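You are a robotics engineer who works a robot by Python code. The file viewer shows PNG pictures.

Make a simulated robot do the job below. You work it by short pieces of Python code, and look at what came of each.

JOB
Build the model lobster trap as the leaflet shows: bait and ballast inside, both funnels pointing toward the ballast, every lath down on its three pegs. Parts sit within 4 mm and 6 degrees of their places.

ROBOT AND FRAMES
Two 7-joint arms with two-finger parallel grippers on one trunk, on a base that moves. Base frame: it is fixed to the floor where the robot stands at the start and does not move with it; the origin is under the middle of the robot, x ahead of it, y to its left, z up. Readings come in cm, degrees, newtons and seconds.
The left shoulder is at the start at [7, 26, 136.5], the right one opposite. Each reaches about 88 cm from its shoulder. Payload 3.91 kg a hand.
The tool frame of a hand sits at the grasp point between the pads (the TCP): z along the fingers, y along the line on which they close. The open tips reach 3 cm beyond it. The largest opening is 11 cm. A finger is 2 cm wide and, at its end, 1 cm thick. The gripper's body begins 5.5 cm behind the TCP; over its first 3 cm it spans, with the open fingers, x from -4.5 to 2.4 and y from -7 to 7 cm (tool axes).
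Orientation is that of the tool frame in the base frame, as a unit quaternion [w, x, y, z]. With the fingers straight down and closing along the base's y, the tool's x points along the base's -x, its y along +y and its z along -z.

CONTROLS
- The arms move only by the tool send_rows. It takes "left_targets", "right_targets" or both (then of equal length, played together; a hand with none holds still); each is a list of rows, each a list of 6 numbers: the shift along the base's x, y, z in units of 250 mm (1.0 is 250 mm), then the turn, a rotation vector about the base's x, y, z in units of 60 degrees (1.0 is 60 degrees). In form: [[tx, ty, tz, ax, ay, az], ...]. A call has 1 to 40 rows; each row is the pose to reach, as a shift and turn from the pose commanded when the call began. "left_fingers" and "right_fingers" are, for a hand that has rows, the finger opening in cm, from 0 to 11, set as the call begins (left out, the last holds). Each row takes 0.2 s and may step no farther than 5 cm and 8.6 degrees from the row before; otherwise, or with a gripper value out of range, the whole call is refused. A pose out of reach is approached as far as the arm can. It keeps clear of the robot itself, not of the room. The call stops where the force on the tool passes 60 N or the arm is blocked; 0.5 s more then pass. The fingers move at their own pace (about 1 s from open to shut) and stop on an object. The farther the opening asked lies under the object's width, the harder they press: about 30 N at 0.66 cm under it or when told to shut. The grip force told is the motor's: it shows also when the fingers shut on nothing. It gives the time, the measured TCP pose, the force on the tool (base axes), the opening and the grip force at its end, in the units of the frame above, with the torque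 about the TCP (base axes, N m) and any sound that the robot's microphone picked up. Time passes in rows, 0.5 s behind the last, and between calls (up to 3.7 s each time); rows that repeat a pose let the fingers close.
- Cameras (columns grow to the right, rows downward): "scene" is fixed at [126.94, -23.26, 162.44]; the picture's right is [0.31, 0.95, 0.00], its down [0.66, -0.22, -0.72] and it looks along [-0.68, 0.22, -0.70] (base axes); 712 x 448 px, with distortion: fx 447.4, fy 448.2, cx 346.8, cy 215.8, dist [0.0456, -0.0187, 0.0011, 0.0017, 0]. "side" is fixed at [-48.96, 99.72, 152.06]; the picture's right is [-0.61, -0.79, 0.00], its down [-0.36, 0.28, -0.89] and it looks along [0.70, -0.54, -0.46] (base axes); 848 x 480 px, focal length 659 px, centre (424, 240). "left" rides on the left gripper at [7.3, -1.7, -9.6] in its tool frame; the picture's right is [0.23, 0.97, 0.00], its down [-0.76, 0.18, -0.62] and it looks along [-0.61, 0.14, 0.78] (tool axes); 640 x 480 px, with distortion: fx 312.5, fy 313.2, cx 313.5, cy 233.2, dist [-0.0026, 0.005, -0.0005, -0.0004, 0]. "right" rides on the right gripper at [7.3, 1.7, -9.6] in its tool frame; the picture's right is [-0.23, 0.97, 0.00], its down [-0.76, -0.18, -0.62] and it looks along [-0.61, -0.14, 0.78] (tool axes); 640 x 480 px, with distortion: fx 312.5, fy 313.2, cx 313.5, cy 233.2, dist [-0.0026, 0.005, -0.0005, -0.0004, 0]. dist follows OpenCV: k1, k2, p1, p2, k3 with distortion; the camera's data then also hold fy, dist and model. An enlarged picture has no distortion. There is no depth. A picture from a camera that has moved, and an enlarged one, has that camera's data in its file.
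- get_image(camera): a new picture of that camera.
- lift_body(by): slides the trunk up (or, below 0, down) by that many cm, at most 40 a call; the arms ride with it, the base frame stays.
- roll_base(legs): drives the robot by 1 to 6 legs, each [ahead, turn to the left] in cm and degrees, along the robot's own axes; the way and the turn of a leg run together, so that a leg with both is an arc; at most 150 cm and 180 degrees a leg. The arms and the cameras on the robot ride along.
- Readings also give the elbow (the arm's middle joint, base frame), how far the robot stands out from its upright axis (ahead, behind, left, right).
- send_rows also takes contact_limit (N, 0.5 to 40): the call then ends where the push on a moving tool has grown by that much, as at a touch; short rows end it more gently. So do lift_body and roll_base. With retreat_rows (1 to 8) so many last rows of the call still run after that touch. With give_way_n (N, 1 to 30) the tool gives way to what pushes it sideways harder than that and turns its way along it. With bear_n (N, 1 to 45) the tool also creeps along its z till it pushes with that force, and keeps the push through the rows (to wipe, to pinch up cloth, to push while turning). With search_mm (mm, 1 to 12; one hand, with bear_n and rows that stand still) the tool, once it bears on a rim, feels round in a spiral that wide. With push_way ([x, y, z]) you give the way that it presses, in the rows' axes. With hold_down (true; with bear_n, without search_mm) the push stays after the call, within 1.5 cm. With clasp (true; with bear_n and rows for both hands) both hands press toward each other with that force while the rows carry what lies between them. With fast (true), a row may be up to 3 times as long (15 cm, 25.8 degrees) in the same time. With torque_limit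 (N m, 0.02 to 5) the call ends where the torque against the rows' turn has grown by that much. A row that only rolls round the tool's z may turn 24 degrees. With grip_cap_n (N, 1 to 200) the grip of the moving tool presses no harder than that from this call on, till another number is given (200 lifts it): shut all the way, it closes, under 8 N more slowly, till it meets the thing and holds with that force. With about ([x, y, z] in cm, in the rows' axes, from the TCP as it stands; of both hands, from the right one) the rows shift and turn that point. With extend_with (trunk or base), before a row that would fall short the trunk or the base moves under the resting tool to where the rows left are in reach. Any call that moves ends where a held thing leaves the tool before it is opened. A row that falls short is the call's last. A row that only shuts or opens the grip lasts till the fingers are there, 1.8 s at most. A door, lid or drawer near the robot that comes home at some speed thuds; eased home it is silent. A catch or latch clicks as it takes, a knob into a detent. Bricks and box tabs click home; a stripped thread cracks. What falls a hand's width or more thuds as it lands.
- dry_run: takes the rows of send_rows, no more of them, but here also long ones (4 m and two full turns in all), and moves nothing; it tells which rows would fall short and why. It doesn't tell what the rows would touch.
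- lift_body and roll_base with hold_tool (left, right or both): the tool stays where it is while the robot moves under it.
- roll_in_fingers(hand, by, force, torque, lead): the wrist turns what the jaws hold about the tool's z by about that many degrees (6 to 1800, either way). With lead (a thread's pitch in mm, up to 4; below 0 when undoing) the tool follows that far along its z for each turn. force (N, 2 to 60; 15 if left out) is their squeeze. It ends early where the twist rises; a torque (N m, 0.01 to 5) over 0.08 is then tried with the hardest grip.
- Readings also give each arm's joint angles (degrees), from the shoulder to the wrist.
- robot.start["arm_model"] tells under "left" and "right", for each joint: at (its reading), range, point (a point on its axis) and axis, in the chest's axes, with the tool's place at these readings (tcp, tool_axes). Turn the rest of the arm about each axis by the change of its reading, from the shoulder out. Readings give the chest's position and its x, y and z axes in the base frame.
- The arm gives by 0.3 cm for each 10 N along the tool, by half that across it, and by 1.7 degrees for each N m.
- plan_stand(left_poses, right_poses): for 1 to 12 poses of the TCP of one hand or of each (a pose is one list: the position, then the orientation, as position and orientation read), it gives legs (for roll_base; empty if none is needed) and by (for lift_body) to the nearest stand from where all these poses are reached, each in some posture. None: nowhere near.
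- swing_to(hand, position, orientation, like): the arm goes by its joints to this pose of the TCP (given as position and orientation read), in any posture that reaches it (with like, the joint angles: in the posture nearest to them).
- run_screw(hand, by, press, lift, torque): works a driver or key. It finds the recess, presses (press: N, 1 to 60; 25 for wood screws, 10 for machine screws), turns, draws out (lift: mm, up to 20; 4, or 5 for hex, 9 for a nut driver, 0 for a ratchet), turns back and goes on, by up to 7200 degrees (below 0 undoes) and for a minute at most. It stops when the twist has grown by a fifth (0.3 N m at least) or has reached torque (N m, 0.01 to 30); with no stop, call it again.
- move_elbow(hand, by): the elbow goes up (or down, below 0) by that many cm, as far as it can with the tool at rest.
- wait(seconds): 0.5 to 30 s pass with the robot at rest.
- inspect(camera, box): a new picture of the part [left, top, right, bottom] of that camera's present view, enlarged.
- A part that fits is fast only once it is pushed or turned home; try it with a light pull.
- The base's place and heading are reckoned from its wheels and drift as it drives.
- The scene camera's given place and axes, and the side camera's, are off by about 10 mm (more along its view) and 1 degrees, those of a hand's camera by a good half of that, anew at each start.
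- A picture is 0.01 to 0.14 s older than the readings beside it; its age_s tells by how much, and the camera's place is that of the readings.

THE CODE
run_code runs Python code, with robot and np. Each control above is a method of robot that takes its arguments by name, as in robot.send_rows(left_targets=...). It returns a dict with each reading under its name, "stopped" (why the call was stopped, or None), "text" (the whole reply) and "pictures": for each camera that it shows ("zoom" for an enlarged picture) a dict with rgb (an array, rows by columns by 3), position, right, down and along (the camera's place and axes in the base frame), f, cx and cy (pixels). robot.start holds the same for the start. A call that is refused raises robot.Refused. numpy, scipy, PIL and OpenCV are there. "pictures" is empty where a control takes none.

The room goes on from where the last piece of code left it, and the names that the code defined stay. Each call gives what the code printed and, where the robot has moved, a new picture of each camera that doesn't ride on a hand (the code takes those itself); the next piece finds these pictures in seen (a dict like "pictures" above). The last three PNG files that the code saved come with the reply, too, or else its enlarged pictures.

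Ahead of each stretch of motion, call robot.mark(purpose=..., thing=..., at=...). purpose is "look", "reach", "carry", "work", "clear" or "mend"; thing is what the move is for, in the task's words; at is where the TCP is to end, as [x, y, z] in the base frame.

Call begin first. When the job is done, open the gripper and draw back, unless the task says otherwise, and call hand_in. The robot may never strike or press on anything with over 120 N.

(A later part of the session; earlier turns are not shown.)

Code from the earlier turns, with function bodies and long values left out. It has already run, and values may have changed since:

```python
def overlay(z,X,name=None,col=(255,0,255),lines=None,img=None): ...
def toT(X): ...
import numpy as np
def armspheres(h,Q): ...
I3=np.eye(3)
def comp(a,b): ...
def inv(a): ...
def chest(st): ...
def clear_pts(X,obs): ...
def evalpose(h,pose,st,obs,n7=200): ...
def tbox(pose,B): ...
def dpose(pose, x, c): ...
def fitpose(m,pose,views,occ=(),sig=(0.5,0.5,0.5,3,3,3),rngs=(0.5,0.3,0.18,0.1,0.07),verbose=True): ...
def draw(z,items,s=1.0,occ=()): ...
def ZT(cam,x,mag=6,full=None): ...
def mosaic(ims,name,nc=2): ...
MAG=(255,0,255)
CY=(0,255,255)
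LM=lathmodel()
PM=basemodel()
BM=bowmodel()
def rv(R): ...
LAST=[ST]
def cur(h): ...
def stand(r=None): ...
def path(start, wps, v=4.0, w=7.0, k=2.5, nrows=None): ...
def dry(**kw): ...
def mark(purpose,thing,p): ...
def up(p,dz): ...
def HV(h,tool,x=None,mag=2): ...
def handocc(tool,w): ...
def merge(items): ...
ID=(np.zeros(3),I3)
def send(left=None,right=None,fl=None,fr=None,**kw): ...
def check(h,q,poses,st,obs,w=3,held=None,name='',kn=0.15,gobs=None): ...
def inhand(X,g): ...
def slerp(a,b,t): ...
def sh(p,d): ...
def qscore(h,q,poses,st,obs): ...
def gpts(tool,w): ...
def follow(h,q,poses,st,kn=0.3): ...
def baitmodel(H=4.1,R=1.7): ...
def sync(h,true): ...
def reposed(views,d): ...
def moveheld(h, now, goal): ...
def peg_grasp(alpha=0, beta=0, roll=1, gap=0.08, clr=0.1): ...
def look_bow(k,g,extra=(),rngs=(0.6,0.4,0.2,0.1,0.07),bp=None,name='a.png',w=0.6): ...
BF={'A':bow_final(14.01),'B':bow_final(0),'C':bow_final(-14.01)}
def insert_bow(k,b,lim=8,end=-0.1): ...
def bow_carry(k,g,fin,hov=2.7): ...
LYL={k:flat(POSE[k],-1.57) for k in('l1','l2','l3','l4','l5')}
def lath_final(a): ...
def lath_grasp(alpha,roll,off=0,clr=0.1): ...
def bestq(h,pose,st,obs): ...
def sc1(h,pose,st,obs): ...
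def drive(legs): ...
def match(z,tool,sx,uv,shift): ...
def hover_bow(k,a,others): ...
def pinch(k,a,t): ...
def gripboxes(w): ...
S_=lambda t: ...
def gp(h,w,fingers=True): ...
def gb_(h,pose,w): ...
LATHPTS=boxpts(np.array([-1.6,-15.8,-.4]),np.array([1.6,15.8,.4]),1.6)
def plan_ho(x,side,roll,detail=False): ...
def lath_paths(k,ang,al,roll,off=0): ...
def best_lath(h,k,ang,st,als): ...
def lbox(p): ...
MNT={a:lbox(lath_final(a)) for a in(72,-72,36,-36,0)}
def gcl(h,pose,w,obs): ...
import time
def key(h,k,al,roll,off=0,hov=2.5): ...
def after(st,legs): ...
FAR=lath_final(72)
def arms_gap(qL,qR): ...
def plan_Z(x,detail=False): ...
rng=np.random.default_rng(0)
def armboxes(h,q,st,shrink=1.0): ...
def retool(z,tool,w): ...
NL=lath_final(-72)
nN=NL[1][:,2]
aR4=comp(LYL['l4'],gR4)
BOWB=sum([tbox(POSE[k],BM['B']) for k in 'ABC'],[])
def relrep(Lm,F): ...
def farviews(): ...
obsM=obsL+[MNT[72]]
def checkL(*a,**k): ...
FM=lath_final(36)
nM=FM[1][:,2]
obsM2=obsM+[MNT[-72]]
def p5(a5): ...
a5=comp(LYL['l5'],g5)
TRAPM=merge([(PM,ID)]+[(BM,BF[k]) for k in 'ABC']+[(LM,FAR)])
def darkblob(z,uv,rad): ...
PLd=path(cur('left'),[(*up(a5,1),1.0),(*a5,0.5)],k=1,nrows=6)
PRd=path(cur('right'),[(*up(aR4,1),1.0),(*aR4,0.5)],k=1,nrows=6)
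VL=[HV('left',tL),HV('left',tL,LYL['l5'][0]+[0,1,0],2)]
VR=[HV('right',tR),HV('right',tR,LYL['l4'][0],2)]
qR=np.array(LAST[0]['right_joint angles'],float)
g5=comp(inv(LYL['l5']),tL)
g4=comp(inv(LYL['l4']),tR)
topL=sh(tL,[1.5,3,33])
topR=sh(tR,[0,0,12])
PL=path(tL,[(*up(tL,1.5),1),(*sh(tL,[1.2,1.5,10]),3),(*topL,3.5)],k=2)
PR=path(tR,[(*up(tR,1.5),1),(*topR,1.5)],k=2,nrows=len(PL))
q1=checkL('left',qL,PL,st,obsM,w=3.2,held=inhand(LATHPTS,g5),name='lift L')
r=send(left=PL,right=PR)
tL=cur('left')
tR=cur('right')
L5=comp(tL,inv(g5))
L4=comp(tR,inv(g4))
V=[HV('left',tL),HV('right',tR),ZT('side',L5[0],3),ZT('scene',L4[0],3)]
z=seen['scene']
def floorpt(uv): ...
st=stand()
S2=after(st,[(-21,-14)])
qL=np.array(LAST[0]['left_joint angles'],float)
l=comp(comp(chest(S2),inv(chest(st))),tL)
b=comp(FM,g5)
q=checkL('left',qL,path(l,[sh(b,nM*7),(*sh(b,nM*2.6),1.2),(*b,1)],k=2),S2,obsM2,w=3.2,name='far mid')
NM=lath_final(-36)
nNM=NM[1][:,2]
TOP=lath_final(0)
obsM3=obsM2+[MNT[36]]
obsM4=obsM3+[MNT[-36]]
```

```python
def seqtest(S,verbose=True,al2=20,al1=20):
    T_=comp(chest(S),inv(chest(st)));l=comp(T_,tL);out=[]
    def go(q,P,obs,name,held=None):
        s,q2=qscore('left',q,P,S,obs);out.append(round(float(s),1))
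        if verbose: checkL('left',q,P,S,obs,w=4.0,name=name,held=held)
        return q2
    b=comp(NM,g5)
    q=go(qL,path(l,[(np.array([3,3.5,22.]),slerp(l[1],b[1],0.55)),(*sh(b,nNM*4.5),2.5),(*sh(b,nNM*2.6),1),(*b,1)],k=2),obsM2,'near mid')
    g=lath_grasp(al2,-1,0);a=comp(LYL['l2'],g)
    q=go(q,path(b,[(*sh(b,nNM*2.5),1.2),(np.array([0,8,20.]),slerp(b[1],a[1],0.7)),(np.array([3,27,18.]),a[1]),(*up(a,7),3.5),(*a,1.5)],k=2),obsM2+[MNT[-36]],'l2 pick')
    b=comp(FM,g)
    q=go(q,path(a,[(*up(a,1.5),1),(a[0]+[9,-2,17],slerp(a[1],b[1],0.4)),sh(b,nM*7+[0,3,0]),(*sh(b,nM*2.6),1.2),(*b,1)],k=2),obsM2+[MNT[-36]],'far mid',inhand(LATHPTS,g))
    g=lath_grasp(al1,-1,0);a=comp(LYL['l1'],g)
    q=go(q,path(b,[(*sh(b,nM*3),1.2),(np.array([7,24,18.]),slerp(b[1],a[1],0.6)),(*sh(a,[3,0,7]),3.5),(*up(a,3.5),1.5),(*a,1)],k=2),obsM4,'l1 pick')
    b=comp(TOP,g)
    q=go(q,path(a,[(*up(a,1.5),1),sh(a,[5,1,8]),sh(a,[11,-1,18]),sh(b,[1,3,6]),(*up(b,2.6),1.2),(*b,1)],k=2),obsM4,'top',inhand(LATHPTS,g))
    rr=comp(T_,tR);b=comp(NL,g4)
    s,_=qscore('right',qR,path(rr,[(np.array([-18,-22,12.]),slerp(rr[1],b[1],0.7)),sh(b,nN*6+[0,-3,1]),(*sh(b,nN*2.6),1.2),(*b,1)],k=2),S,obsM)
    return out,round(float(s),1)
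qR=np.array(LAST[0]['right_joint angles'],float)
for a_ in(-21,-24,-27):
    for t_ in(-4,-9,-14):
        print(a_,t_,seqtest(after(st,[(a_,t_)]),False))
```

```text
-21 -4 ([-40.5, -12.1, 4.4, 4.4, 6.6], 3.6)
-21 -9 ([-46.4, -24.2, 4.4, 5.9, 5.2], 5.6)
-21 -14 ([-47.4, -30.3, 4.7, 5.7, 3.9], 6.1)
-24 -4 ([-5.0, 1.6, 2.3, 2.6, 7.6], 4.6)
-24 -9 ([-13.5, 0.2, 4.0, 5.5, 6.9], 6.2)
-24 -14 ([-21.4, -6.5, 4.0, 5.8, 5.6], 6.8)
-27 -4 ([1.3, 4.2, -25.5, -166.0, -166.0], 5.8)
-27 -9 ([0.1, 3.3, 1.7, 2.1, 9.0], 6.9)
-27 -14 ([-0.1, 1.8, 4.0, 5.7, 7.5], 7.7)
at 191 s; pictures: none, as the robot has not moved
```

```python
S=after(st,[(-24,-14)]);b=sh(comp(NM,g5),nNM*2.6)
Q,m,cl=evalpose('left',b,S,obsM2,200);c=chest(S)
def elb(h,q,S):
    C,r=armspheres(h,np.array(q,float));return C[0]@chest(S)[1].T+chest(S)[0]
print(np.round(elb('left',qL,st)))
for q,mm,cc in list(zip(Q,m,cl))[::4]: print(np.round(q),round(mm),round(cc,1))
l=comp(comp(chest(S),inv(chest(st))),tL);b=comp(NM,g5)
P=path(l,[(np.array([3,3.5,22.]),slerp(l[1],b[1],0.55)),(*sh(b,nNM*4.5),2.5),(*sh(b,nNM*2.6),1),(*b,1)],k=2)
Qf,e=follow('left',qL,P,S);print(np.round(np.c_[Qf,e]))
```

```text
[[ 1. 39. 58.]
 [ 8. 41. 59.]
 [15. 42. 60.]
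 [21. 44. 60.]
 [25. 45. 61.]
 [29. 40. 60.]
 [33. 36. 60.]
 [37. 32. 59.]
 [41. 28. 59.]
 [42. 27. 55.]
 [43. 26. 52.]
 [43. 25. 48.]]
[  64.    3. -137.  121.   56.  -96. -172.] 0 8.8
[  58.   10. -125.  122.   35.  -95. -165.] 7 9.2
[  52.   14. -113.  122.   15.  -94. -158.] 14 9.2
[  45.   16. -100.  122.   -5.  -94. -151.] 21 8.7
[  37.   16.  -87.  122.  -24.  -95. -144.] 20 7.8
[  29.   14.  -74.  121.  -45.  -96. -137.] 19 6.3
[  20.    9.  -60.  120.  -67.  -97. -131.] 17 4.1
[-10. -16. -51. 120.  80. -54.  53.] 4 -4.4
[[  99.   21. -102.   75.  -63.   20. -115.    0.]
 [  97.   23. -101.   84.  -61.   12. -110.    0.]
 [  94.   24. -100.   94.  -59.    1. -103.    0.]
 [  92.   23. -101.  102.  -58.   -9.  -97.    0.]
 [  90.   21. -103.  108.  -57.  -19.  -91.    0.]
 [  87.   18. -105.  113.  -58.  -29.  -85.    0.]
 [  85.   14. -107.  116.  -61.  -38.  -77.    0.]
 [  84.   10. -110.  119.  -65.  -45.  -69.    0.]
 [  83.    4. -113.  121.  -71.  -51.  -57.    0.]
 [  84.   -4. -119.  122.  -79.  -55.  -40.    0.]
 [  86.  -16. -129.  123.  -84.  -56.  -19.    0.]
 [  87.  -23. -139.  123.  -84.  -54.   -1.    5.]
 [  85.  -23. -144.  122.  -84.  -54.    9.   11.]
 [  84.  -23. -143.  120.  -84.  -55.    5.    9.]
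 [  83.  -23. -142.  118.  -84.  -57.   -1.    6.]
 [  81.  -23. -141.  116.  -84.  -59.   -7.    3.]
 [  80.  -23. -140.  115.  -84.  -60.  -11.    1.]
 [  80.  -23. -140.  115.  -84.  -60.  -13.    0.]]
at 191 s; pictures: none, as the robot has not moved
```

```python
def heldclear(P,g,obs,a=2,b=3):
    X=inhand(LATHPTS,g);return min(clear_pts(X@p[1].T+p[0],obs).min() for p in P[a:-b])
GL4=gp('left',4.8)
def gripcl(P,obs,a=3,b=3): return min(clear_pts(GL4@p[1].T+p[0],obs).min() for p in P[a:-b])
def opt(f,x0,sg,n):
    x=np.array(x0,float);s=f(x)
    for i in range(n):
        y=x+rng.normal(size=len(x))*sg*(1 if i<n*0.6 else 0.4);t=f(y)
        if t>s: s,x=t,y
    return s,x
def two(a,b,x,pre,post): return path(a,pre+[(x[0:3],slerp(a[1],b[1],float(np.clip(x[3],0,1)))),(x[4:7],slerp(a[1],b[1],float(np.clip(x[7],0,1))))]+post,k=2)
def plan_rest(S,k1,k2,al,al2=15,n=40):
    l=comp(comp(chest(S),inv(chest(st))),tL);b=comp(FM,g5)
    s0,q=qscore('left',qL,path(l,[sh(b,nM*7),(*sh(b,nM*2.6),1.2),(*b,1)],k=2),S,obsM2)
    g=lath_grasp(al,-1,0);a=comp(LYL[k1],g)
    s1,q=qscore('left',q,path(b,[(*sh(b,nM*3),1.2),(np.array([7,24,18.]),slerp(b[1],a[1],0.6)),(*sh(a,[2,0,8]),3.5),(*a,1.5)],k=2),S,obsM3)
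    b=comp(NM,g);mk=lambda x: two(a,b,x,[(*up(a,1.5),1)],[(*sh(b,nNM*4.2),2.5),(*sh(b,nNM*2.6),1)])
    def f(x):
        P=mk(x);return min(qscore('left',q,P+[b],S,obsM3)[0],heldclear(P,g,obsM3,4,5)+0.5,4.5)-0.03*len(P)
    s2,x2=opt(f,[a[0][0]+1,a[0][1]-2,17,0.1,-2,10,20,0.5],np.array([3,3,2,0.15]*2),n);s2,q=qscore('left',q,mk(x2)+[b],S,obsM3);qn=q.copy()
    g2=lath_grasp(al2,-1,0);a2=comp(LYL[k2],g2);mk2=lambda x: two(b,a2,x,[(*sh(b,nNM*2.5),1.2)],[(*up(a2,6),3),(*up(a2,3.5),1.5)])
    def f2(x):
        P=mk2(x);return min(qscore('left',q,P+[a2],S,obsM4)[0],gripcl(P,obsM4),4.5)-0.03*len(P)
    s3,x3=opt(f2,[-3,10,20,0.5,2,27,15,0.9],np.array([3,3,2,0.15]*2),n);s3,q=qscore('left',q,mk2(x3)+[a2],S,obsM4)
    b3=comp(TOP,g2);s4,q=qscore('left',q,path(a2,[(*up(a2,1.5),1),(np.array([2,a2[0][1]-1,20.]),a2[1]),sh(b3,[0.5,3,6]),(*up(b3,2.6),1.2),(*b3,1)],k=2),S,obsM4)
    print(np.round(S,1),k1,al,np.round([s0,s1,s2,s3,s4],1),np.round(qn),np.round(x2,1),np.round(x3,1));return x2,x3
t0=time.time();RES={}
for a_,t_ in((-24,-14),(-27,-14),(-26,-10)):
    for k1,k2,al in(('l2','l1',22),('l2','l1',28),('l1','l2',25)):
        RES[a_,t_,k1,al]=plan_rest(after(st,[(a_,t_)]),k1,k2,al,n=30)
print(time.time()-t0)
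```

```text
[-44.   14.7 -17.2  55.9] l2 22 [  6.2   6.7 -11.7  -1.4   4. ] [  80.  -23. -137.  111.  -80.  -59.  -21.] [ 4.5 43.9 15.5 -0.1 -0.2  5.4 22.5 -0.1] [-4.1  6.5 14.1  0.7 -1.  21.5 12.7  0.7]
[-44.   14.7 -17.2  55.9] l2 28 [  6.2   6.8 -12.2   0.4   5. ] [  80.  -20. -139.  113.  -74.  -67.  -25.] [ 8.6 38.8 13.5 -0.3 -4.5  7.7 20.2  0.3] [-0.1  5.  22.8  0.5 -4.  24.3 13.8  0.7]
[-44.   14.7 -17.2  55.9] l1 25 [  6.2   6.6 -11.6   0.1   4.5] [  80.  -22. -138.  112.  -77.  -63.  -22.] [-6.7 23.5 13.1 -0.   5.2  5.9 15.8  0.1] [-2.5  7.  22.1  0.5  1.  28.8 18.4  1.4]
[-47.   15.2 -17.2  55.9] l2 22 [4.2 3.6 0.5 2.1 5.9] [  82.  -17. -134.  108.  -70.  -59.  -36.] [ 4.5 34.9 14.7 -0.1 -1.9 10.9 22.8  0.6] [-5.4  9.9 21.1  0.5 -5.4 24.5 16.3  1.2]
[-47.   15.2 -17.2  55.9] l2 28 [4.2 3.7 1.2 3.1 5.9] [  82.  -13. -137.  112.  -55.  -66.  -48.] [ 1.8 42.3 16.1  0.2 -9.4  9.3 19.2  0.7] [-7.2  7.2 19.8  0.2  0.9 28.4 18.   0.8]
[-47.   15.2 -17.2  55.9] l1 25 [4.2 3.6 1.  2.8 5.4] [  82.  -14. -135.  110.  -64.  -63.  -41.] [-0.9 32.6 18.2  0.  -9.5  7.  25.1  0.4] [-5.7 11.2 21.3  0.4  3.8 29.5 13.8  1. ]
[-46.2  14.2 -13.2  55.9] l2 22 [3.3 2.6 0.3 2.  5.4] [  80.  -17. -132.  108.  -69.  -60.  -42.] [-6.9 37.5 19.4  0.1 -8.2  9.  17.9  0.6] [-3.4 11.7 20.3  0.6 -0.2 29.  11.9  1. ]
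[-46.2  14.2 -13.2  55.9] l2 28 [3.3 2.7 1.9 3.1 7.4] [  81.  -12. -135.  111.  -51.  -67.  -57.] [  9.5  33.8  20.1   0.1 -15.9  -1.2  28.5   0.2] [-7.1 13.8 21.9  0.6  1.4 28.9 16.1  0.6]
[-46.2  14.2 -13.2  55.9] l1 25 [3.3 2.8 0.8 2.9 7.3] [  80.  -15. -133.  110.  -62.  -64.  -48.] [ -8.4  37.3  17.2   0.5 -10.8   9.4  15.8   0.6] [-5.4 12.5 22.9  0.8 -0.5 37.9  8.7  0.8]
53.9540376663208
at 191 s; pictures: none, as the robot has not moved
```

```python
for a_,t_ in((-24,-14),(-26,-14)):
  S=after(st,[(a_,t_)]);print('stand',np.round(S,1))
  for k1,al in(('l2',22),('l2',28)):
    g=lath_grasp(al,-1,0);a=comp(LYL[k1],g);b=comp(NM,g);Q,m,cl=evalpose('left',a,S,obsM3,120);k=(Q[:,1]<100)&(m>8)
    P=two(a,b,np.array([3,36,17,0.05,-1,10,20,0.45]),[(*up(a,1.5),1)],[(*sh(b,nNM*4.2),2.5),(*sh(b,nNM*2.6),1)])+[b]
    for q in Q[k][::2]:
        s,qe=qscore('left',q,P,S,obsM3);print(k1,al,np.round(q),'elbow',np.round(elb('left',q,S)[4]),round(s,1),np.round(qe))
  print('l5 to near mid from other elbows')
  l=comp(comp(chest(S),inv(chest(st))),tL);b=comp(NM,g5);Q,m,cl=evalpose('left',l,S,obsM3,120);k=(Q[:,1]<100)&(m>8)
  P=path(l,[(np.array([3,3.5,22.]),slerp(l[1],b[1],0.55)),(*sh(b,nNM*4.5),2.5),(*sh(b,nNM*2.6),1),(*b,1)],k=2)
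  for q in Q[k][::2]:
        s,qe=qscore('left',q,P,S,obsM2);print(np.round(q),'elbow',np.round(elb('left',q,S)[4]),round(s,1),np.round(qe))
```

```text
stand [-44.   14.7 -17.2  55.9]
l2 22 [  -2.   47.  -13.   95.  -71.  -23. -163.] elbow [-19.  63.  29.] -12.4 [  80.  -23. -137.  111.  -80.  -59.  -21.]
l2 22 [   5.   56.  -31.   97.  -58.  -17. -158.] elbow [-16.  65.  34.] -12.4 [  80.  -23. -137.  111.  -80.  -59.  -21.]
l2 22 [  17.   62.  -54.   99.  -46.  -12. -152.] elbow [-13.  66.  37.] -12.4 [  80.  -23. -137.  111.  -80.  -59.  -21.]
l2 22 [  35.   65.  -82.  100.  -34.   -9. -146.] elbow [-9. 66. 41.] -12.4 [  80.  -23. -137.  111.  -80.  -59.  -21.]
l2 22 [  54.   64. -111.  101.  -23.   -7. -140.] elbow [-6. 65. 44.] -12.4 [  80.  -23. -137.  111.  -80.  -59.  -21.]
l2 22 [  69.   60. -135.  101.  -11.   -5. -134.] elbow [-3. 62. 46.] -12.4 [  80.  -23. -137.  111.  -80.  -59.  -21.]
l2 28 [   0.   55.  -25.   94.  -58.  -10. -163.] elbow [-18.  65.  33.] -13.1 [  80.  -20. -139.  113.  -74.  -67.  -25.]
l2 28 [   9.   61.  -45.   96.  -46.   -6. -158.] elbow [-15.  67.  37.] -13.1 [  80.  -20. -139.  113.  -74.  -67.  -25.]
l2 28 [  24.   66.  -70.   97.  -35.   -2. -152.] elbow [-12.  67.  40.] -13.1 [  80.  -20. -139.  113.  -74.  -67.  -25.]
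l2 28 [  43.   67.  -98.   98.  -23.    0. -146.] elbow [-8. 66. 43.] -13.1 [  80.  -20. -139.  113.  -74.  -67.  -25.]
l2 28 [  60.   64. -124.   98.  -11.    1. -140.] elbow [-5. 64. 45.] -13.1 [  80.  -20. -139.  113.  -74.  -67.  -25.]
l5 to near mid from other elbows
[  94.   20.  -92.   68.  -73.   16. -123.] elbow [ 8. 36. 59.] -21.4 [  80.  -23. -140.  115.  -84.  -60.  -13.]
[ 100.   20. -104.   72.  -63.   23. -117.] elbow [ 8. 36. 61.] -21.4 [  80.  -23. -140.  115.  -84.  -60.  -13.]
[ 104.   19. -114.   74.  -53.   28. -111.] elbow [ 7. 36. 64.] -21.4 [  80.  -23. -140.  115.  -84.  -60.  -13.]
[ 108.   18. -124.   76.  -44.   31. -106.] elbow [ 7. 36. 66.] -21.4 [  80.  -23. -140.  115.  -84.  -60.  -13.]
[ 111.   16. -132.   78.  -34.   34. -100.] elbow [ 6. 35. 68.] -21.4 [  80.  -23. -140.  115.  -84.  -60.  -13.]
stand [-46.   15.1 -17.2  55.9]
l2 22 [   3.   47.  -16.   92.  -71.  -22. -163.] elbow [-19.  63.  30.] -0.7 [  81.  -19. -135.  109.  -73.  -59.  -31.]
l2 22 [   9.   55.  -35.   94.  -59.  -16. -158.] elbow [-17.  65.  34.] -0.7 [  81.  -19. -135.  109.  -73.  -59.  -31.]
l2 22 [  21.   61.  -57.   96.  -48.  -11. -152.] elbow [-14.  66.  37.] -0.7 [  81.  -19. -135.  109.  -73.  -59.  -31.]
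l2 22 [  37.   64.  -82.   97.  -36.   -7. -146.] elbow [-11.  65.  41.] -0.7 [  81.  -19. -135.  109.  -73.  -59.  -31.]
l2 22 [  54.   63. -108.   98.  -25.   -5. -140.] elbow [-7. 64. 44.] -0.7 [  81.  -19. -135.  109.  -73.  -59.  -31.]
l2 22 [  67.   60. -131.   98.  -14.   -3. -134.] elbow [-4. 62. 46.] -1.1 [  81.  -19. -135.  109.  -73.  -59.  -31.]
l2 28 [   5.   54.  -28.   91.  -59.   -9. -163.] elbow [-18.  65.  33.] -0.8 [  82.  -14. -137.  112.  -62.  -67.  -42.]
l2 28 [  14.   60.  -47.   93.  -48.   -4. -158.] elbow [-16.  66.  36.] -0.8 [  82.  -14. -137.  112.  -62.  -67.  -42.]
l2 28 [  27.   64.  -70.   94.  -37.   -1. -152.] elbow [-13.  66.  39.] -0.7 [  82.  -14. -137.  112.  -62.  -67.  -42.]
l2 28 [  44.   65.  -95.   95.  -26.    2. -146.] elbow [-10.  66.  42.] -0.6 [  82.  -14. -137.  112.  -62.  -67.  -42.]
l2 28 [  59.   63. -119.   95.  -15.    3. -140.] elbow [-7. 64. 44.] -0.1 [  82.  -14. -137.  112.  -62.  -67.  -42.]
l2 28 [  70.   59. -139.   96.   -4.    4. -134.] elbow [-4. 62. 46.] 0.6 [  82.  -15. -137.  112.  -61.  -67.  -41.]
l5 to near mid from other elbows
[  94.   20.  -92.   68.  -73.   16. -123.] elbow [ 6. 37. 59.] -6.1 [  81.  -18. -137.  113.  -77.  -62.  -25.]
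[ 100.   20. -104.   72.  -63.   23. -117.] elbow [ 6. 37. 61.] -6.1 [  81.  -18. -137.  113.  -77.  -62.  -25.]
[ 104.   19. -114.   74.  -53.   28. -111.] elbow [ 6. 36. 64.] -6.1 [  81.  -18. -137.  113.  -77.  -62.  -25.]
[ 108.   18. -124.   76.  -44.   31. -106.] elbow [ 5. 36. 66.] -6.1 [  81.  -18. -137.  113.  -77.  -62.  -25.]
[ 111.   16. -132.   78.  -34.   34. -100.] elbow [ 4. 35. 68.] -6.1 [  81.  -18. -137.  113.  -77.  -62.  -25.]
at 191 s; pictures: none, as the robot has not moved
```

```python
def full(S,al=25,verbose=False):
    T_=comp(chest(S),inv(chest(st)));l=comp(T_,tL);out=[]
    def go(q,P,obs,name,held=None):
        s,q2=qscore('left',q,P,S,obs);out.append(round(float(s),1))
        if verbose: checkL('left',q,P,S,obs,w=4.0,name=name,held=held)
        return q2
    b=comp(FM,g5)
    q=go(qL,path(l,[sh(b,nM*7),(*sh(b,nM*2.6),1.2),(*b,1)],k=2),obsM2,'far mid')
    g=lath_grasp(al,-1,0);a=comp(LYL['l2'],g)
    q=go(q,path(b,[(*sh(b,nM*3),1.2),(np.array([7,24,18.]),slerp(b[1],a[1],0.6)),(*sh(a,[1,0,8]),3.5),(*a,1.5)],k=2),obsM3,'l2')
    b=comp(NM,g);q=go(q,two(a,b,np.array([2,37,17,0.05,-4,9,20,0.55]),[(*up(a,1.5),1)],[(*sh(b,nNM*4.2),2.5),(*sh(b,nNM*2.6),1)])+[b],obsM3,'near mid',inhand(LATHPTS,g))
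    g=lath_grasp(15,-1,0);a=comp(LYL['l1'],g)
    q=go(q,two(b,a,np.array([-4,10,20,0.5,-1,28,14,0.9]),[(*sh(b,nNM*2.5),1.2)],[(*up(a,6),3),(*up(a,3.5),1.5)])+[a],obsM4,'l1')
    b=comp(TOP,g);q=go(q,path(a,[(*up(a,1.5),1),(np.array([2,a[0][1]-1,20.]),a[1]),sh(b,[0.5,3,6]),(*up(b,2.6),1.2),(*b,1)],k=2),obsM4,'top',inhand(LATHPTS,g))
    rr=comp(T_,tR);b=comp(NL,g4)
    s,_=qscore('right',qR,path(rr,[(np.array([-18,-22,12.]),slerp(rr[1],b[1],0.7)),sh(b,nN*6+[0,-3,1]),(*sh(b,nN*2.6),1.2),(*b,1)],k=2),S,obsM)
    return out+[round(float(s),1)]
t0=time.time()
for u in(-38,-41,-44,-47):
    for v in(15,19,23):
        for h in(-17,):
            print(u,v,h,full([u,v,h,st[3]]))
print(time.time()-t0)
```

```text
-38 15 -17 [6.6, 7.6, -65.3, -49.7, 1.7, 5.9]
-38 19 -17 [6.7, 7.3, -44.4, -28.8, 1.9, 7.1]
-38 23 -17 [6.7, 7.2, -29.6, -18.7, 2.3, 7.3]
-41 15 -17 [6.5, 7.6, -41.7, -20.9, 3.5, 6.3]
-41 19 -17 [6.5, 7.4, -20.6, -9.1, 3.6, 7.4]
-41 23 -17 [5.3, 5.9, -13.1, -3.2, 4.0, 8.6]
-44 15 -17 [6.2, 6.7, -11.4, 0.1, 4.9, 6.9]
-44 19 -17 [5.6, 5.1, -2.9, 1.0, 5.4, 7.9]
-44 23 -17 [2.0, 2.9, 0.1, 1.5, 5.8, 9.1]
-47 15 -17 [4.2, 3.6, -0.1, 3.1, 4.4, 7.6]
-47 19 -17 [1.5, 0.3, -0.0, 3.4, 7.3, 8.6]
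-47 23 -17 [-0.8, 2.0, 2.0, 3.2, 6.4, 9.7]
2.327772378921509
at 191 s; pictures: none, as the robot has not moved
```

```python
S2=after(st,[(-22,-14)]);print(np.round(S2,1),full(S2))
for a_,t_ in((-8,0),(-11,0),(-14,0),(-11,8)):
    S3=after(S2,[(a_,t_)]);print(a_,t_,np.round(S3,1),full(S3,22)[2:5],full(S3,28)[2:5])
```

```text
[-42.1  14.4 -17.2  55.9] [6.4, 7.4, -34.4, -14.8, 4.0, 6.3]
-8 0 [-49.7  16.7 -17.2  55.9] [0.6, 4.2, 6.9] [3.3, 5.0, 4.8]
-11 0 [-52.6  17.6 -17.2  55.9] [4.0, 3.6, 4.0] [-173.2, -160.1, -159.9]
-14 0 [-55.4  18.5 -17.2  55.9] [4.0, 3.6, 4.0] [3.9, 3.9, 4.0]
-11 8 [-52.8  16.9  -9.2  55.9] [3.1, 3.7, 4.3] [4.0, 4.0, 4.0]
at 191 s; pictures: none, as the robot has not moved
```

```python
mark('carry','laths',comp(comp(chest(S2),inv(chest(st))),tR)[0])
r=drive([[-22,-14]]);st=stand()
tL=cur('left');tR=cur('right');L5=comp(tL,inv(g5));L4=comp(tR,inv(g4))
VL=[HV('left',tL)];VR=[HV('right',tR)]
V4=[ZT('scene',L4[0],4),ZT('side',L4[0],6)];V5=[ZT('scene',L5[0],3),ZT('side',L5[0],4)]
mosaic([draw(VL[0],[(LM,L5,MAG),(TRAPM,ID,CY)]),draw(VR[0],[(LM,L4,MAG),(TRAPM,ID,CY)])],'a.png')
mosaic([overlay(z,gpts(tR,3.1),col=(0,255,0),img=draw(z,[(LM,L4,MAG)])) for z in V4]+[overlay(z,gpts(tL,3.1),col=(0,255,0),img=draw(z,[(LM,L5,MAG)])) for z in V5],'b.png')
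```

```text
[-4.22, 11.38, 4.9] [-42.33  14.6  -17.13  55.91]
t=193.2 stopped=None
 right at [-22.1  -45.46  13.26] off [-0.35  0.24 -0.06] [-0.21  0.1   0.13] F [-0.74 -0.24 -1.  ] M [0.01 0.04 0.01] w 3.14 g 30.3
   q [65.5, 76.9, -96.5, 92.7, -56.2, 12.7, 10.4] elbow [-44.41 -50.06  51.04]
 left at [21.91  7.55 34.01] off [-0.42  0.21 -0.31] [-0.19  0.35  0.19] F [ 0.06 -0.13 -0.2 ] M [0.01 0.03 0.  ] w 3.09 g 30.5
   q [99.0, 20.9, -102.6, 73.4, -63.3, 21.8, -116.2] elbow [ 9.29 37.01 61.12] 
 chest [-3.95, 11.32, 141.77]
at 193 s; pictures: scene, side, a.png, b.png
```

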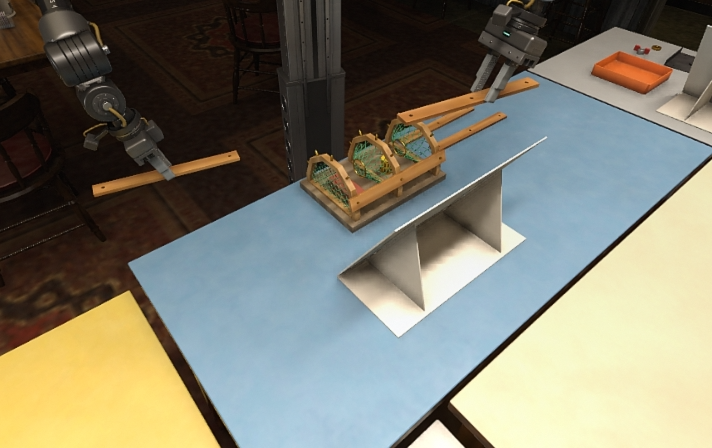

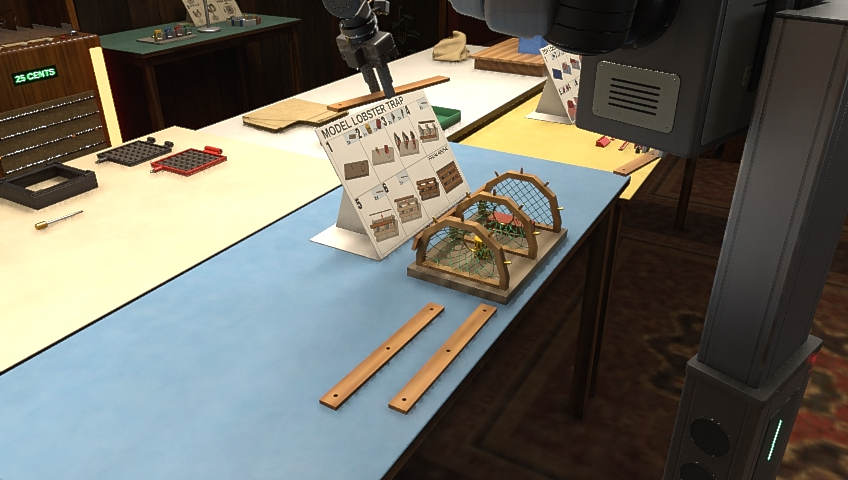

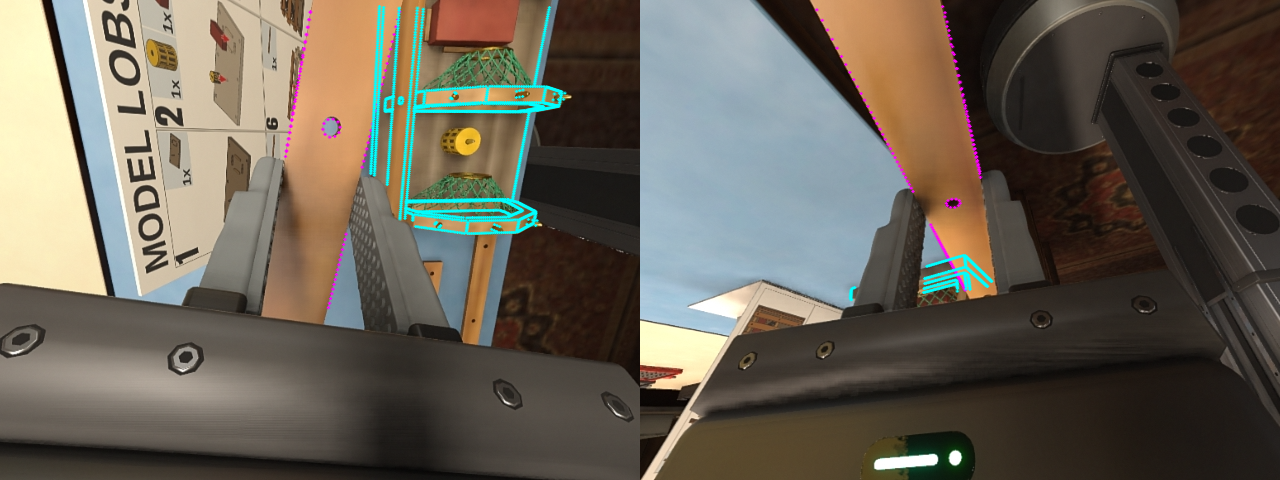

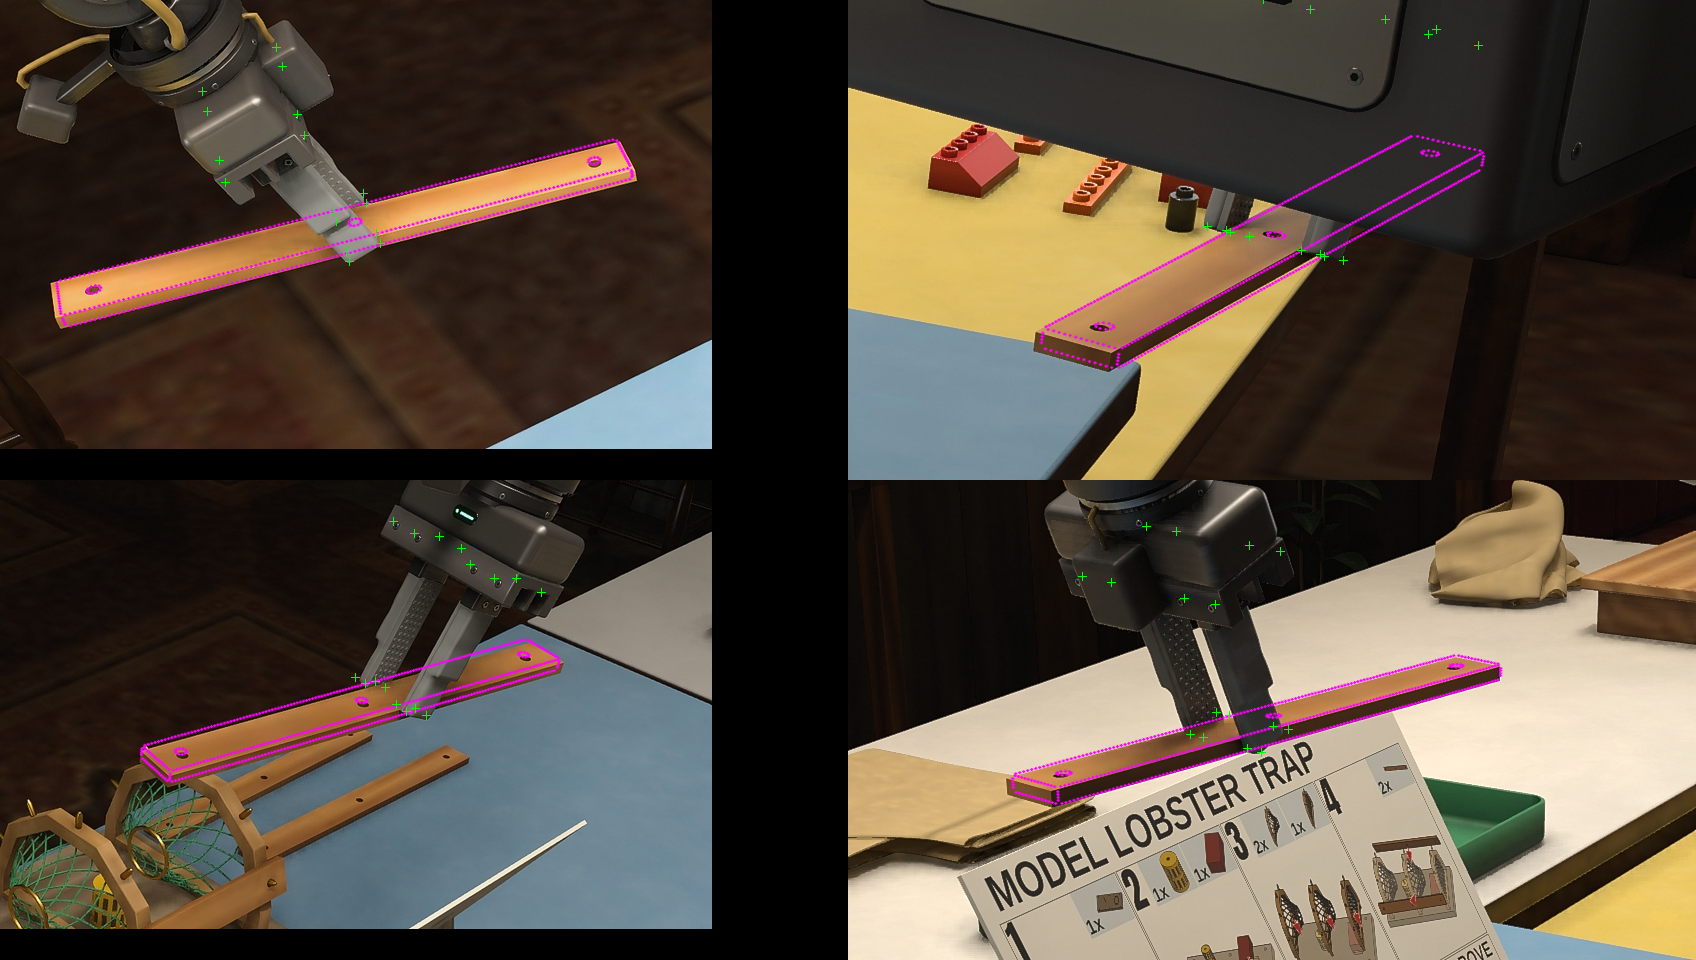

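```python
qR=np.array(LAST[0]['right_joint angles'],float);b=comp(NL,g4)
PR=path(tR,[(np.array([-19,-22,12.]),slerp(tR[1],b[1],0.7)),(*sh(b,nN*6.5+[0,-3,1]),3.2),(*sh(b,nN*4+[0,-0.3,0.1]),1.5),(*sh(b,nN*2.8),0.6)],k=2)
check('right',qR,PR,st,obsM,w=3.2,name='near low');print([round(float(clear_pts(inhand(LATHPTS,g4)@p[1].T+p[0],obsM).min()),1) for p in PR])
d=dry(right=PR)
if 'every row' in d['text']:
    mark('carry','lath',b[0]);r=send(right=PR)
tR=cur('right');Ln=comp(tR,inv(g4))
def nearviews(): return [ZT('scene',[-10,-9,6],6),ZT('scene',[-10,9,6],6),ZT('side',[-10,10,5.5],6),ZT('side',[-10,-8,5.5],6)]
VF=nearviews();VR=[HV('right',tR),HV('right',tR,[-11,0,6],2)]
occR=handocc(tR,3.14)+gb_('right',tR,3.14)[2:3]
mosaic([draw(z,[(LM,Ln,MAG)],occ=occR+BOWB) for z in VF],'a.png');mosaic([draw(z,[(LM,Ln,MAG),(TRAPM,ID,CY)],occ=[lbox(Ln)]) for z in VR],'b.png')
```

```text
near low rows 20 err 0.00 margin 19@8 j4 arm 15.4@19 self 11.8 grip 9.0@19 dq 14 end [  13   33 -103  108   57  -13  -65]
[12.5, 12.6, 11.2, 8.8, 7.1, 6.7, 6.9, 6.9, 6.8, 6.2, 6.0, 5.8, 5.6, 5.3, 4.5, 3.4, 2.5, 1.9, 1.5, 1.3]
dry: every row is in reach
t=197.6 stopped=None
 right at [-15.39  -0.76   7.38] off [-0.59  0.27  0.08] [-0.19  0.   -0.07] F [-0.28 -0.97 -0.8 ] M [-0.03 -0.01  0.04] w 3.14 g 30.1
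   q [12.4, 33.0, -102.7, 107.4, 57.4, -12.8, -65.8] elbow [-42.76 -31.38  23.12] 
 chest [-4.31, 11.31, 141.89] {"right joints allow a turn about the tool's z of": [250.0, -110.0]}
at 198 s; pictures: scene, side, a.png, b.png
```

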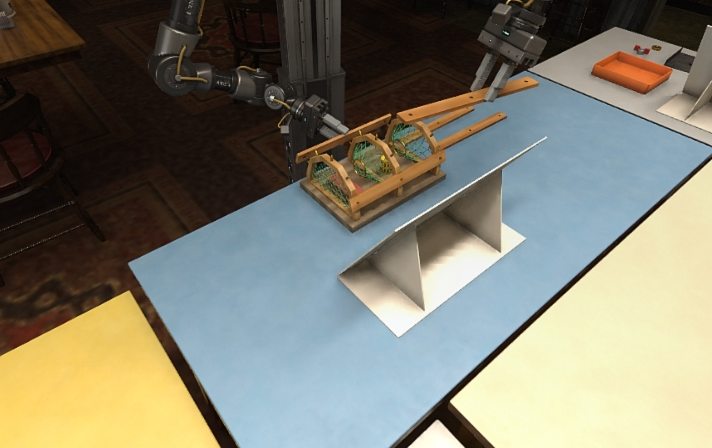

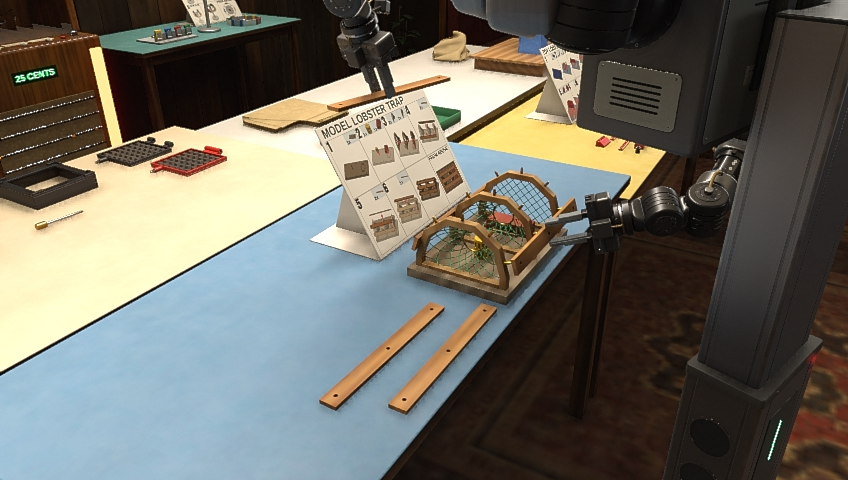

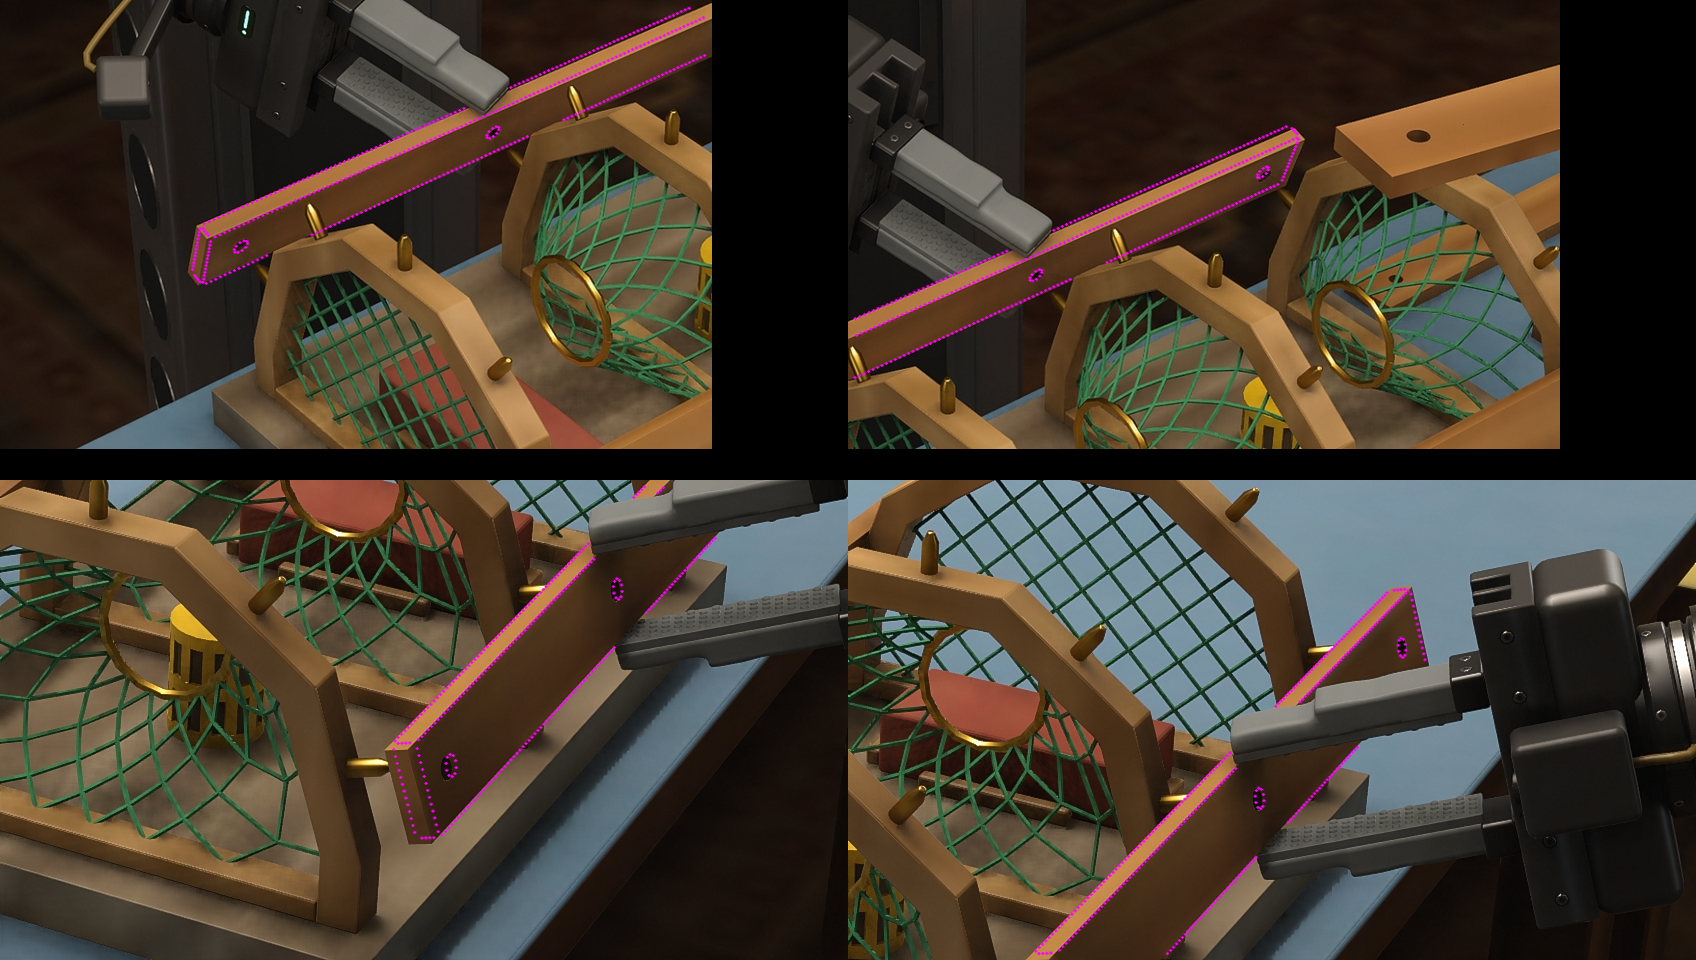

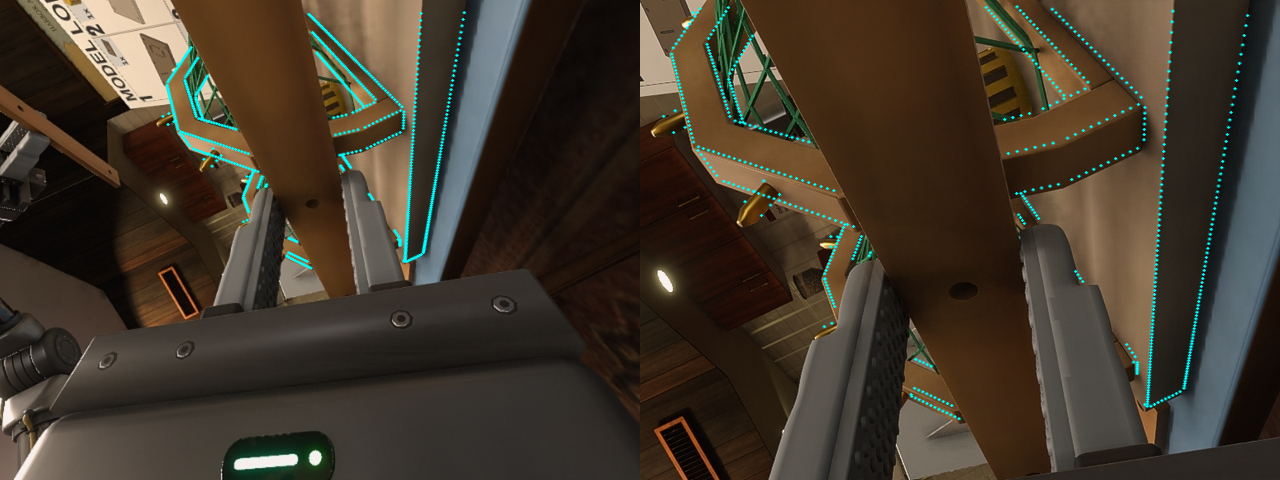

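```python
def lath_model(hl):
    f=lambda a: np.array([a[0],np.sign(a[1])*hl if abs(abs(a[1])-15.8)<0.02 else a[1],a[2]])
    return dict(E=[(f(a),f(b)) for a,b in LM0['E']],B=[(c,R,np.array([h[0],hl,h[2]])) for c,R,h in LM0['B']],C=LM0['C'])
LM0=LM;print(len(LM0['E']),LM0['B'],max(abs(a[1]) for a,b in LM0['E']))
occ5=[lbox(comp(cur('left'),inv(g5)))]
for hl in(15.8,15.9,16.0,16.1):
    Lm=fitpose(lath_model(hl),Ln,VF,occ=occR+BOWB+occ5,rngs=(0.4,0.25,0.15,0.08),sig=(0.5,0.5,0.5,2,2,2));print(hl);d=relrep(Lm,NL)
def pegs(F,VF,occ):
    out=[]
    for k in 'CBA':
        p=fitpose(BM,BF[k],VF,occ=occ+sum([tbox(BF[j],BM['B']) for j in 'ABC' if j!=k],[]),rngs=(0.2,0.12,0.08),verbose=False,sig=(0.2,0.2,0.1,1,0.5,0.5))
        tip=F[0]+F[1][:,2]*1.1+[0,{'A':14.01,'B':0,'C':-14.01}[k],0];loc=comp(inv(BF[k]),(tip,I3));out.append(F[1].T@(comp(p,loc)[0]-tip))
    print('peg tips off (w,len,n) C,B,A',np.round(out,2).tolist());return np.array(out)
pg=pegs(NL,VF,occR+[lbox(Lm),MNT[72]]+occ5)
```

```text
72 [(array([0., 0., 0.]), array([[1., 0., 0.],
       [0., 1., 0.],
       [0., 0., 1.]]), array([ 1.6, 15.8,  0.4]))] 15.8
fit d [ 0.06  0.01 -0.05 -0.4   0.   -0.32] sd [0.   0.02 0.   0.02 0.13 0.02] inl ['240/275', '223/243', '175/204', '215/229']
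15.8
lath in final frame: centre (w,len,n) [-0.03  0.01  2.72] rot [-0.43  0.    0.28] 
 holes [[0.04, 0.01, 2.83], [-0.03, 0.01, 2.72], [-0.1, 0.0, 2.62]]
fit d [ 0.06  0.01 -0.05 -0.4  -0.01 -0.33] sd [0.   0.02 0.   0.02 0.13 0.02] inl ['241/276', '223/243', '176/204', '224/228']
15.9
lath in final frame: centre (w,len,n) [-0.03  0.02  2.72] rot [-0.44 -0.01  0.28] 
 holes [[0.04, 0.01, 2.83], [-0.03, 0.01, 2.72], [-0.1, 0.01, 2.62]]
fit d [ 0.06  0.   -0.05 -0.4   0.01 -0.32] sd [0.   0.01 0.   0.02 0.13 0.02] inl ['265/274', '236/243', '202/203', '226/227']
16.0
lath in final frame: centre (w,len,n) [-0.03  0.    2.72] rot [-0.43  0.01  0.28] 
 holes [[0.04, 0.0, 2.83], [-0.03, 0.0, 2.72], [-0.1, 0.0, 2.62]]
fit d [ 0.06  0.01 -0.05 -0.39  0.01 -0.3 ] sd [0.   0.02 0.   0.02 0.13 0.02] inl ['244/279', '226/246', '184/207', '217/233']
16.1
lath in final frame: centre (w,len,n) [-0.03  0.01  2.72] rot [-0.41  0.01  0.28] 
 holes [[0.04, 0.01, 2.82], [-0.03, 0.01, 2.72], [-0.1, 0.0, 2.62]]
peg tips off (w,len,n) C,B,A [[0.02, 0.01, 0.05], [-0.0, 0.01, 0.07], [0.01, -0.01, 0.05]]
at 198 s; pictures: none, as the robot has not moved
```

```python
LM=lath_model(16.0);HL=np.array([1.6,16.0,0.4]);TRAPM=merge([(PM,ID)]+[(BM,BF[k]) for k in 'ABC']+[(LM,FAR)])
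Lm=fitpose(LM,Ln,VF,occ=occR+BOWB+occ5,rngs=(0.4,0.25,0.15,0.08),sig=(0.5,0.5,0.5,2,2,2))
inh=comp(inv(Lm),cur('right'))
G=lambda n_: comp(sh(NL,nN*n_),inh)
r=send(right=path(cur('right'),[(*G(1.85),0.35),(*G(1.1),0.13),(*G(0.08),0.15)],k=1),contact_limit=4)
tR=cur('right');Ln=comp(tR,inv(inh));VF=nearviews();occR=handocc(tR,3.14)+gb_('right',tR,3.14)[2:3]
Lm=fitpose(LM,Ln,VF,occ=occR+BOWB+occ5,rngs=(0.3,0.15,0.08),sig=(0.5,0.5,0.5,2,2,2));d=relrep(Lm,NL)
pg=pegs(NL,VF,occR+[lbox(Lm),MNT[72]]+occ5)
mosaic([z['rgb'] for z in VF],'a.png')
```

```text
fit d [ 0.06  0.   -0.05 -0.4   0.01 -0.32] sd [0.   0.01 0.   0.02 0.13 0.02] inl ['265/274', '236/243', '202/203', '226/227']
t=201.4 stopped=None
 right at [-12.77  -0.77   6.59] off [-0.5   0.28  0.09] [-0.02  0.02 -0.44] F [-0.5  -0.45 -0.2 ] M [-0.02 -0.    0.03] w 3.14 g 30.0
   q [14.6, 31.7, -101.2, 104.1, 54.2, -13.5, -61.6] elbow [-41.01 -31.12  23.01] 
 chest [-4.31, 11.3, 141.89] {"right joints allow a turn about the tool's z of": [250.0, -120.0]}
fit d [ 0.04  0.02  0.06  0.17 -0.04 -0.31] sd [0.   0.01 0.   0.03 0.17 0.02] inl ['159/164', '143/149', '189/205', '221/229']
lath in final frame: centre (w,len,n) [0.07 0.02 0.05] rot [-0.24 -0.04 -0.26] 
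 holes [[0.01, 0.02, 0.11], [0.07, 0.02, 0.05], [0.13, 0.02, -0.0]]
peg tips off (w,len,n) C,B,A [[0.01, -0.01, 0.05], [0.01, 0.01, 0.05], [0.05, 0.03, -0.01]]
at 201 s; pictures: scene, side, a.png
```

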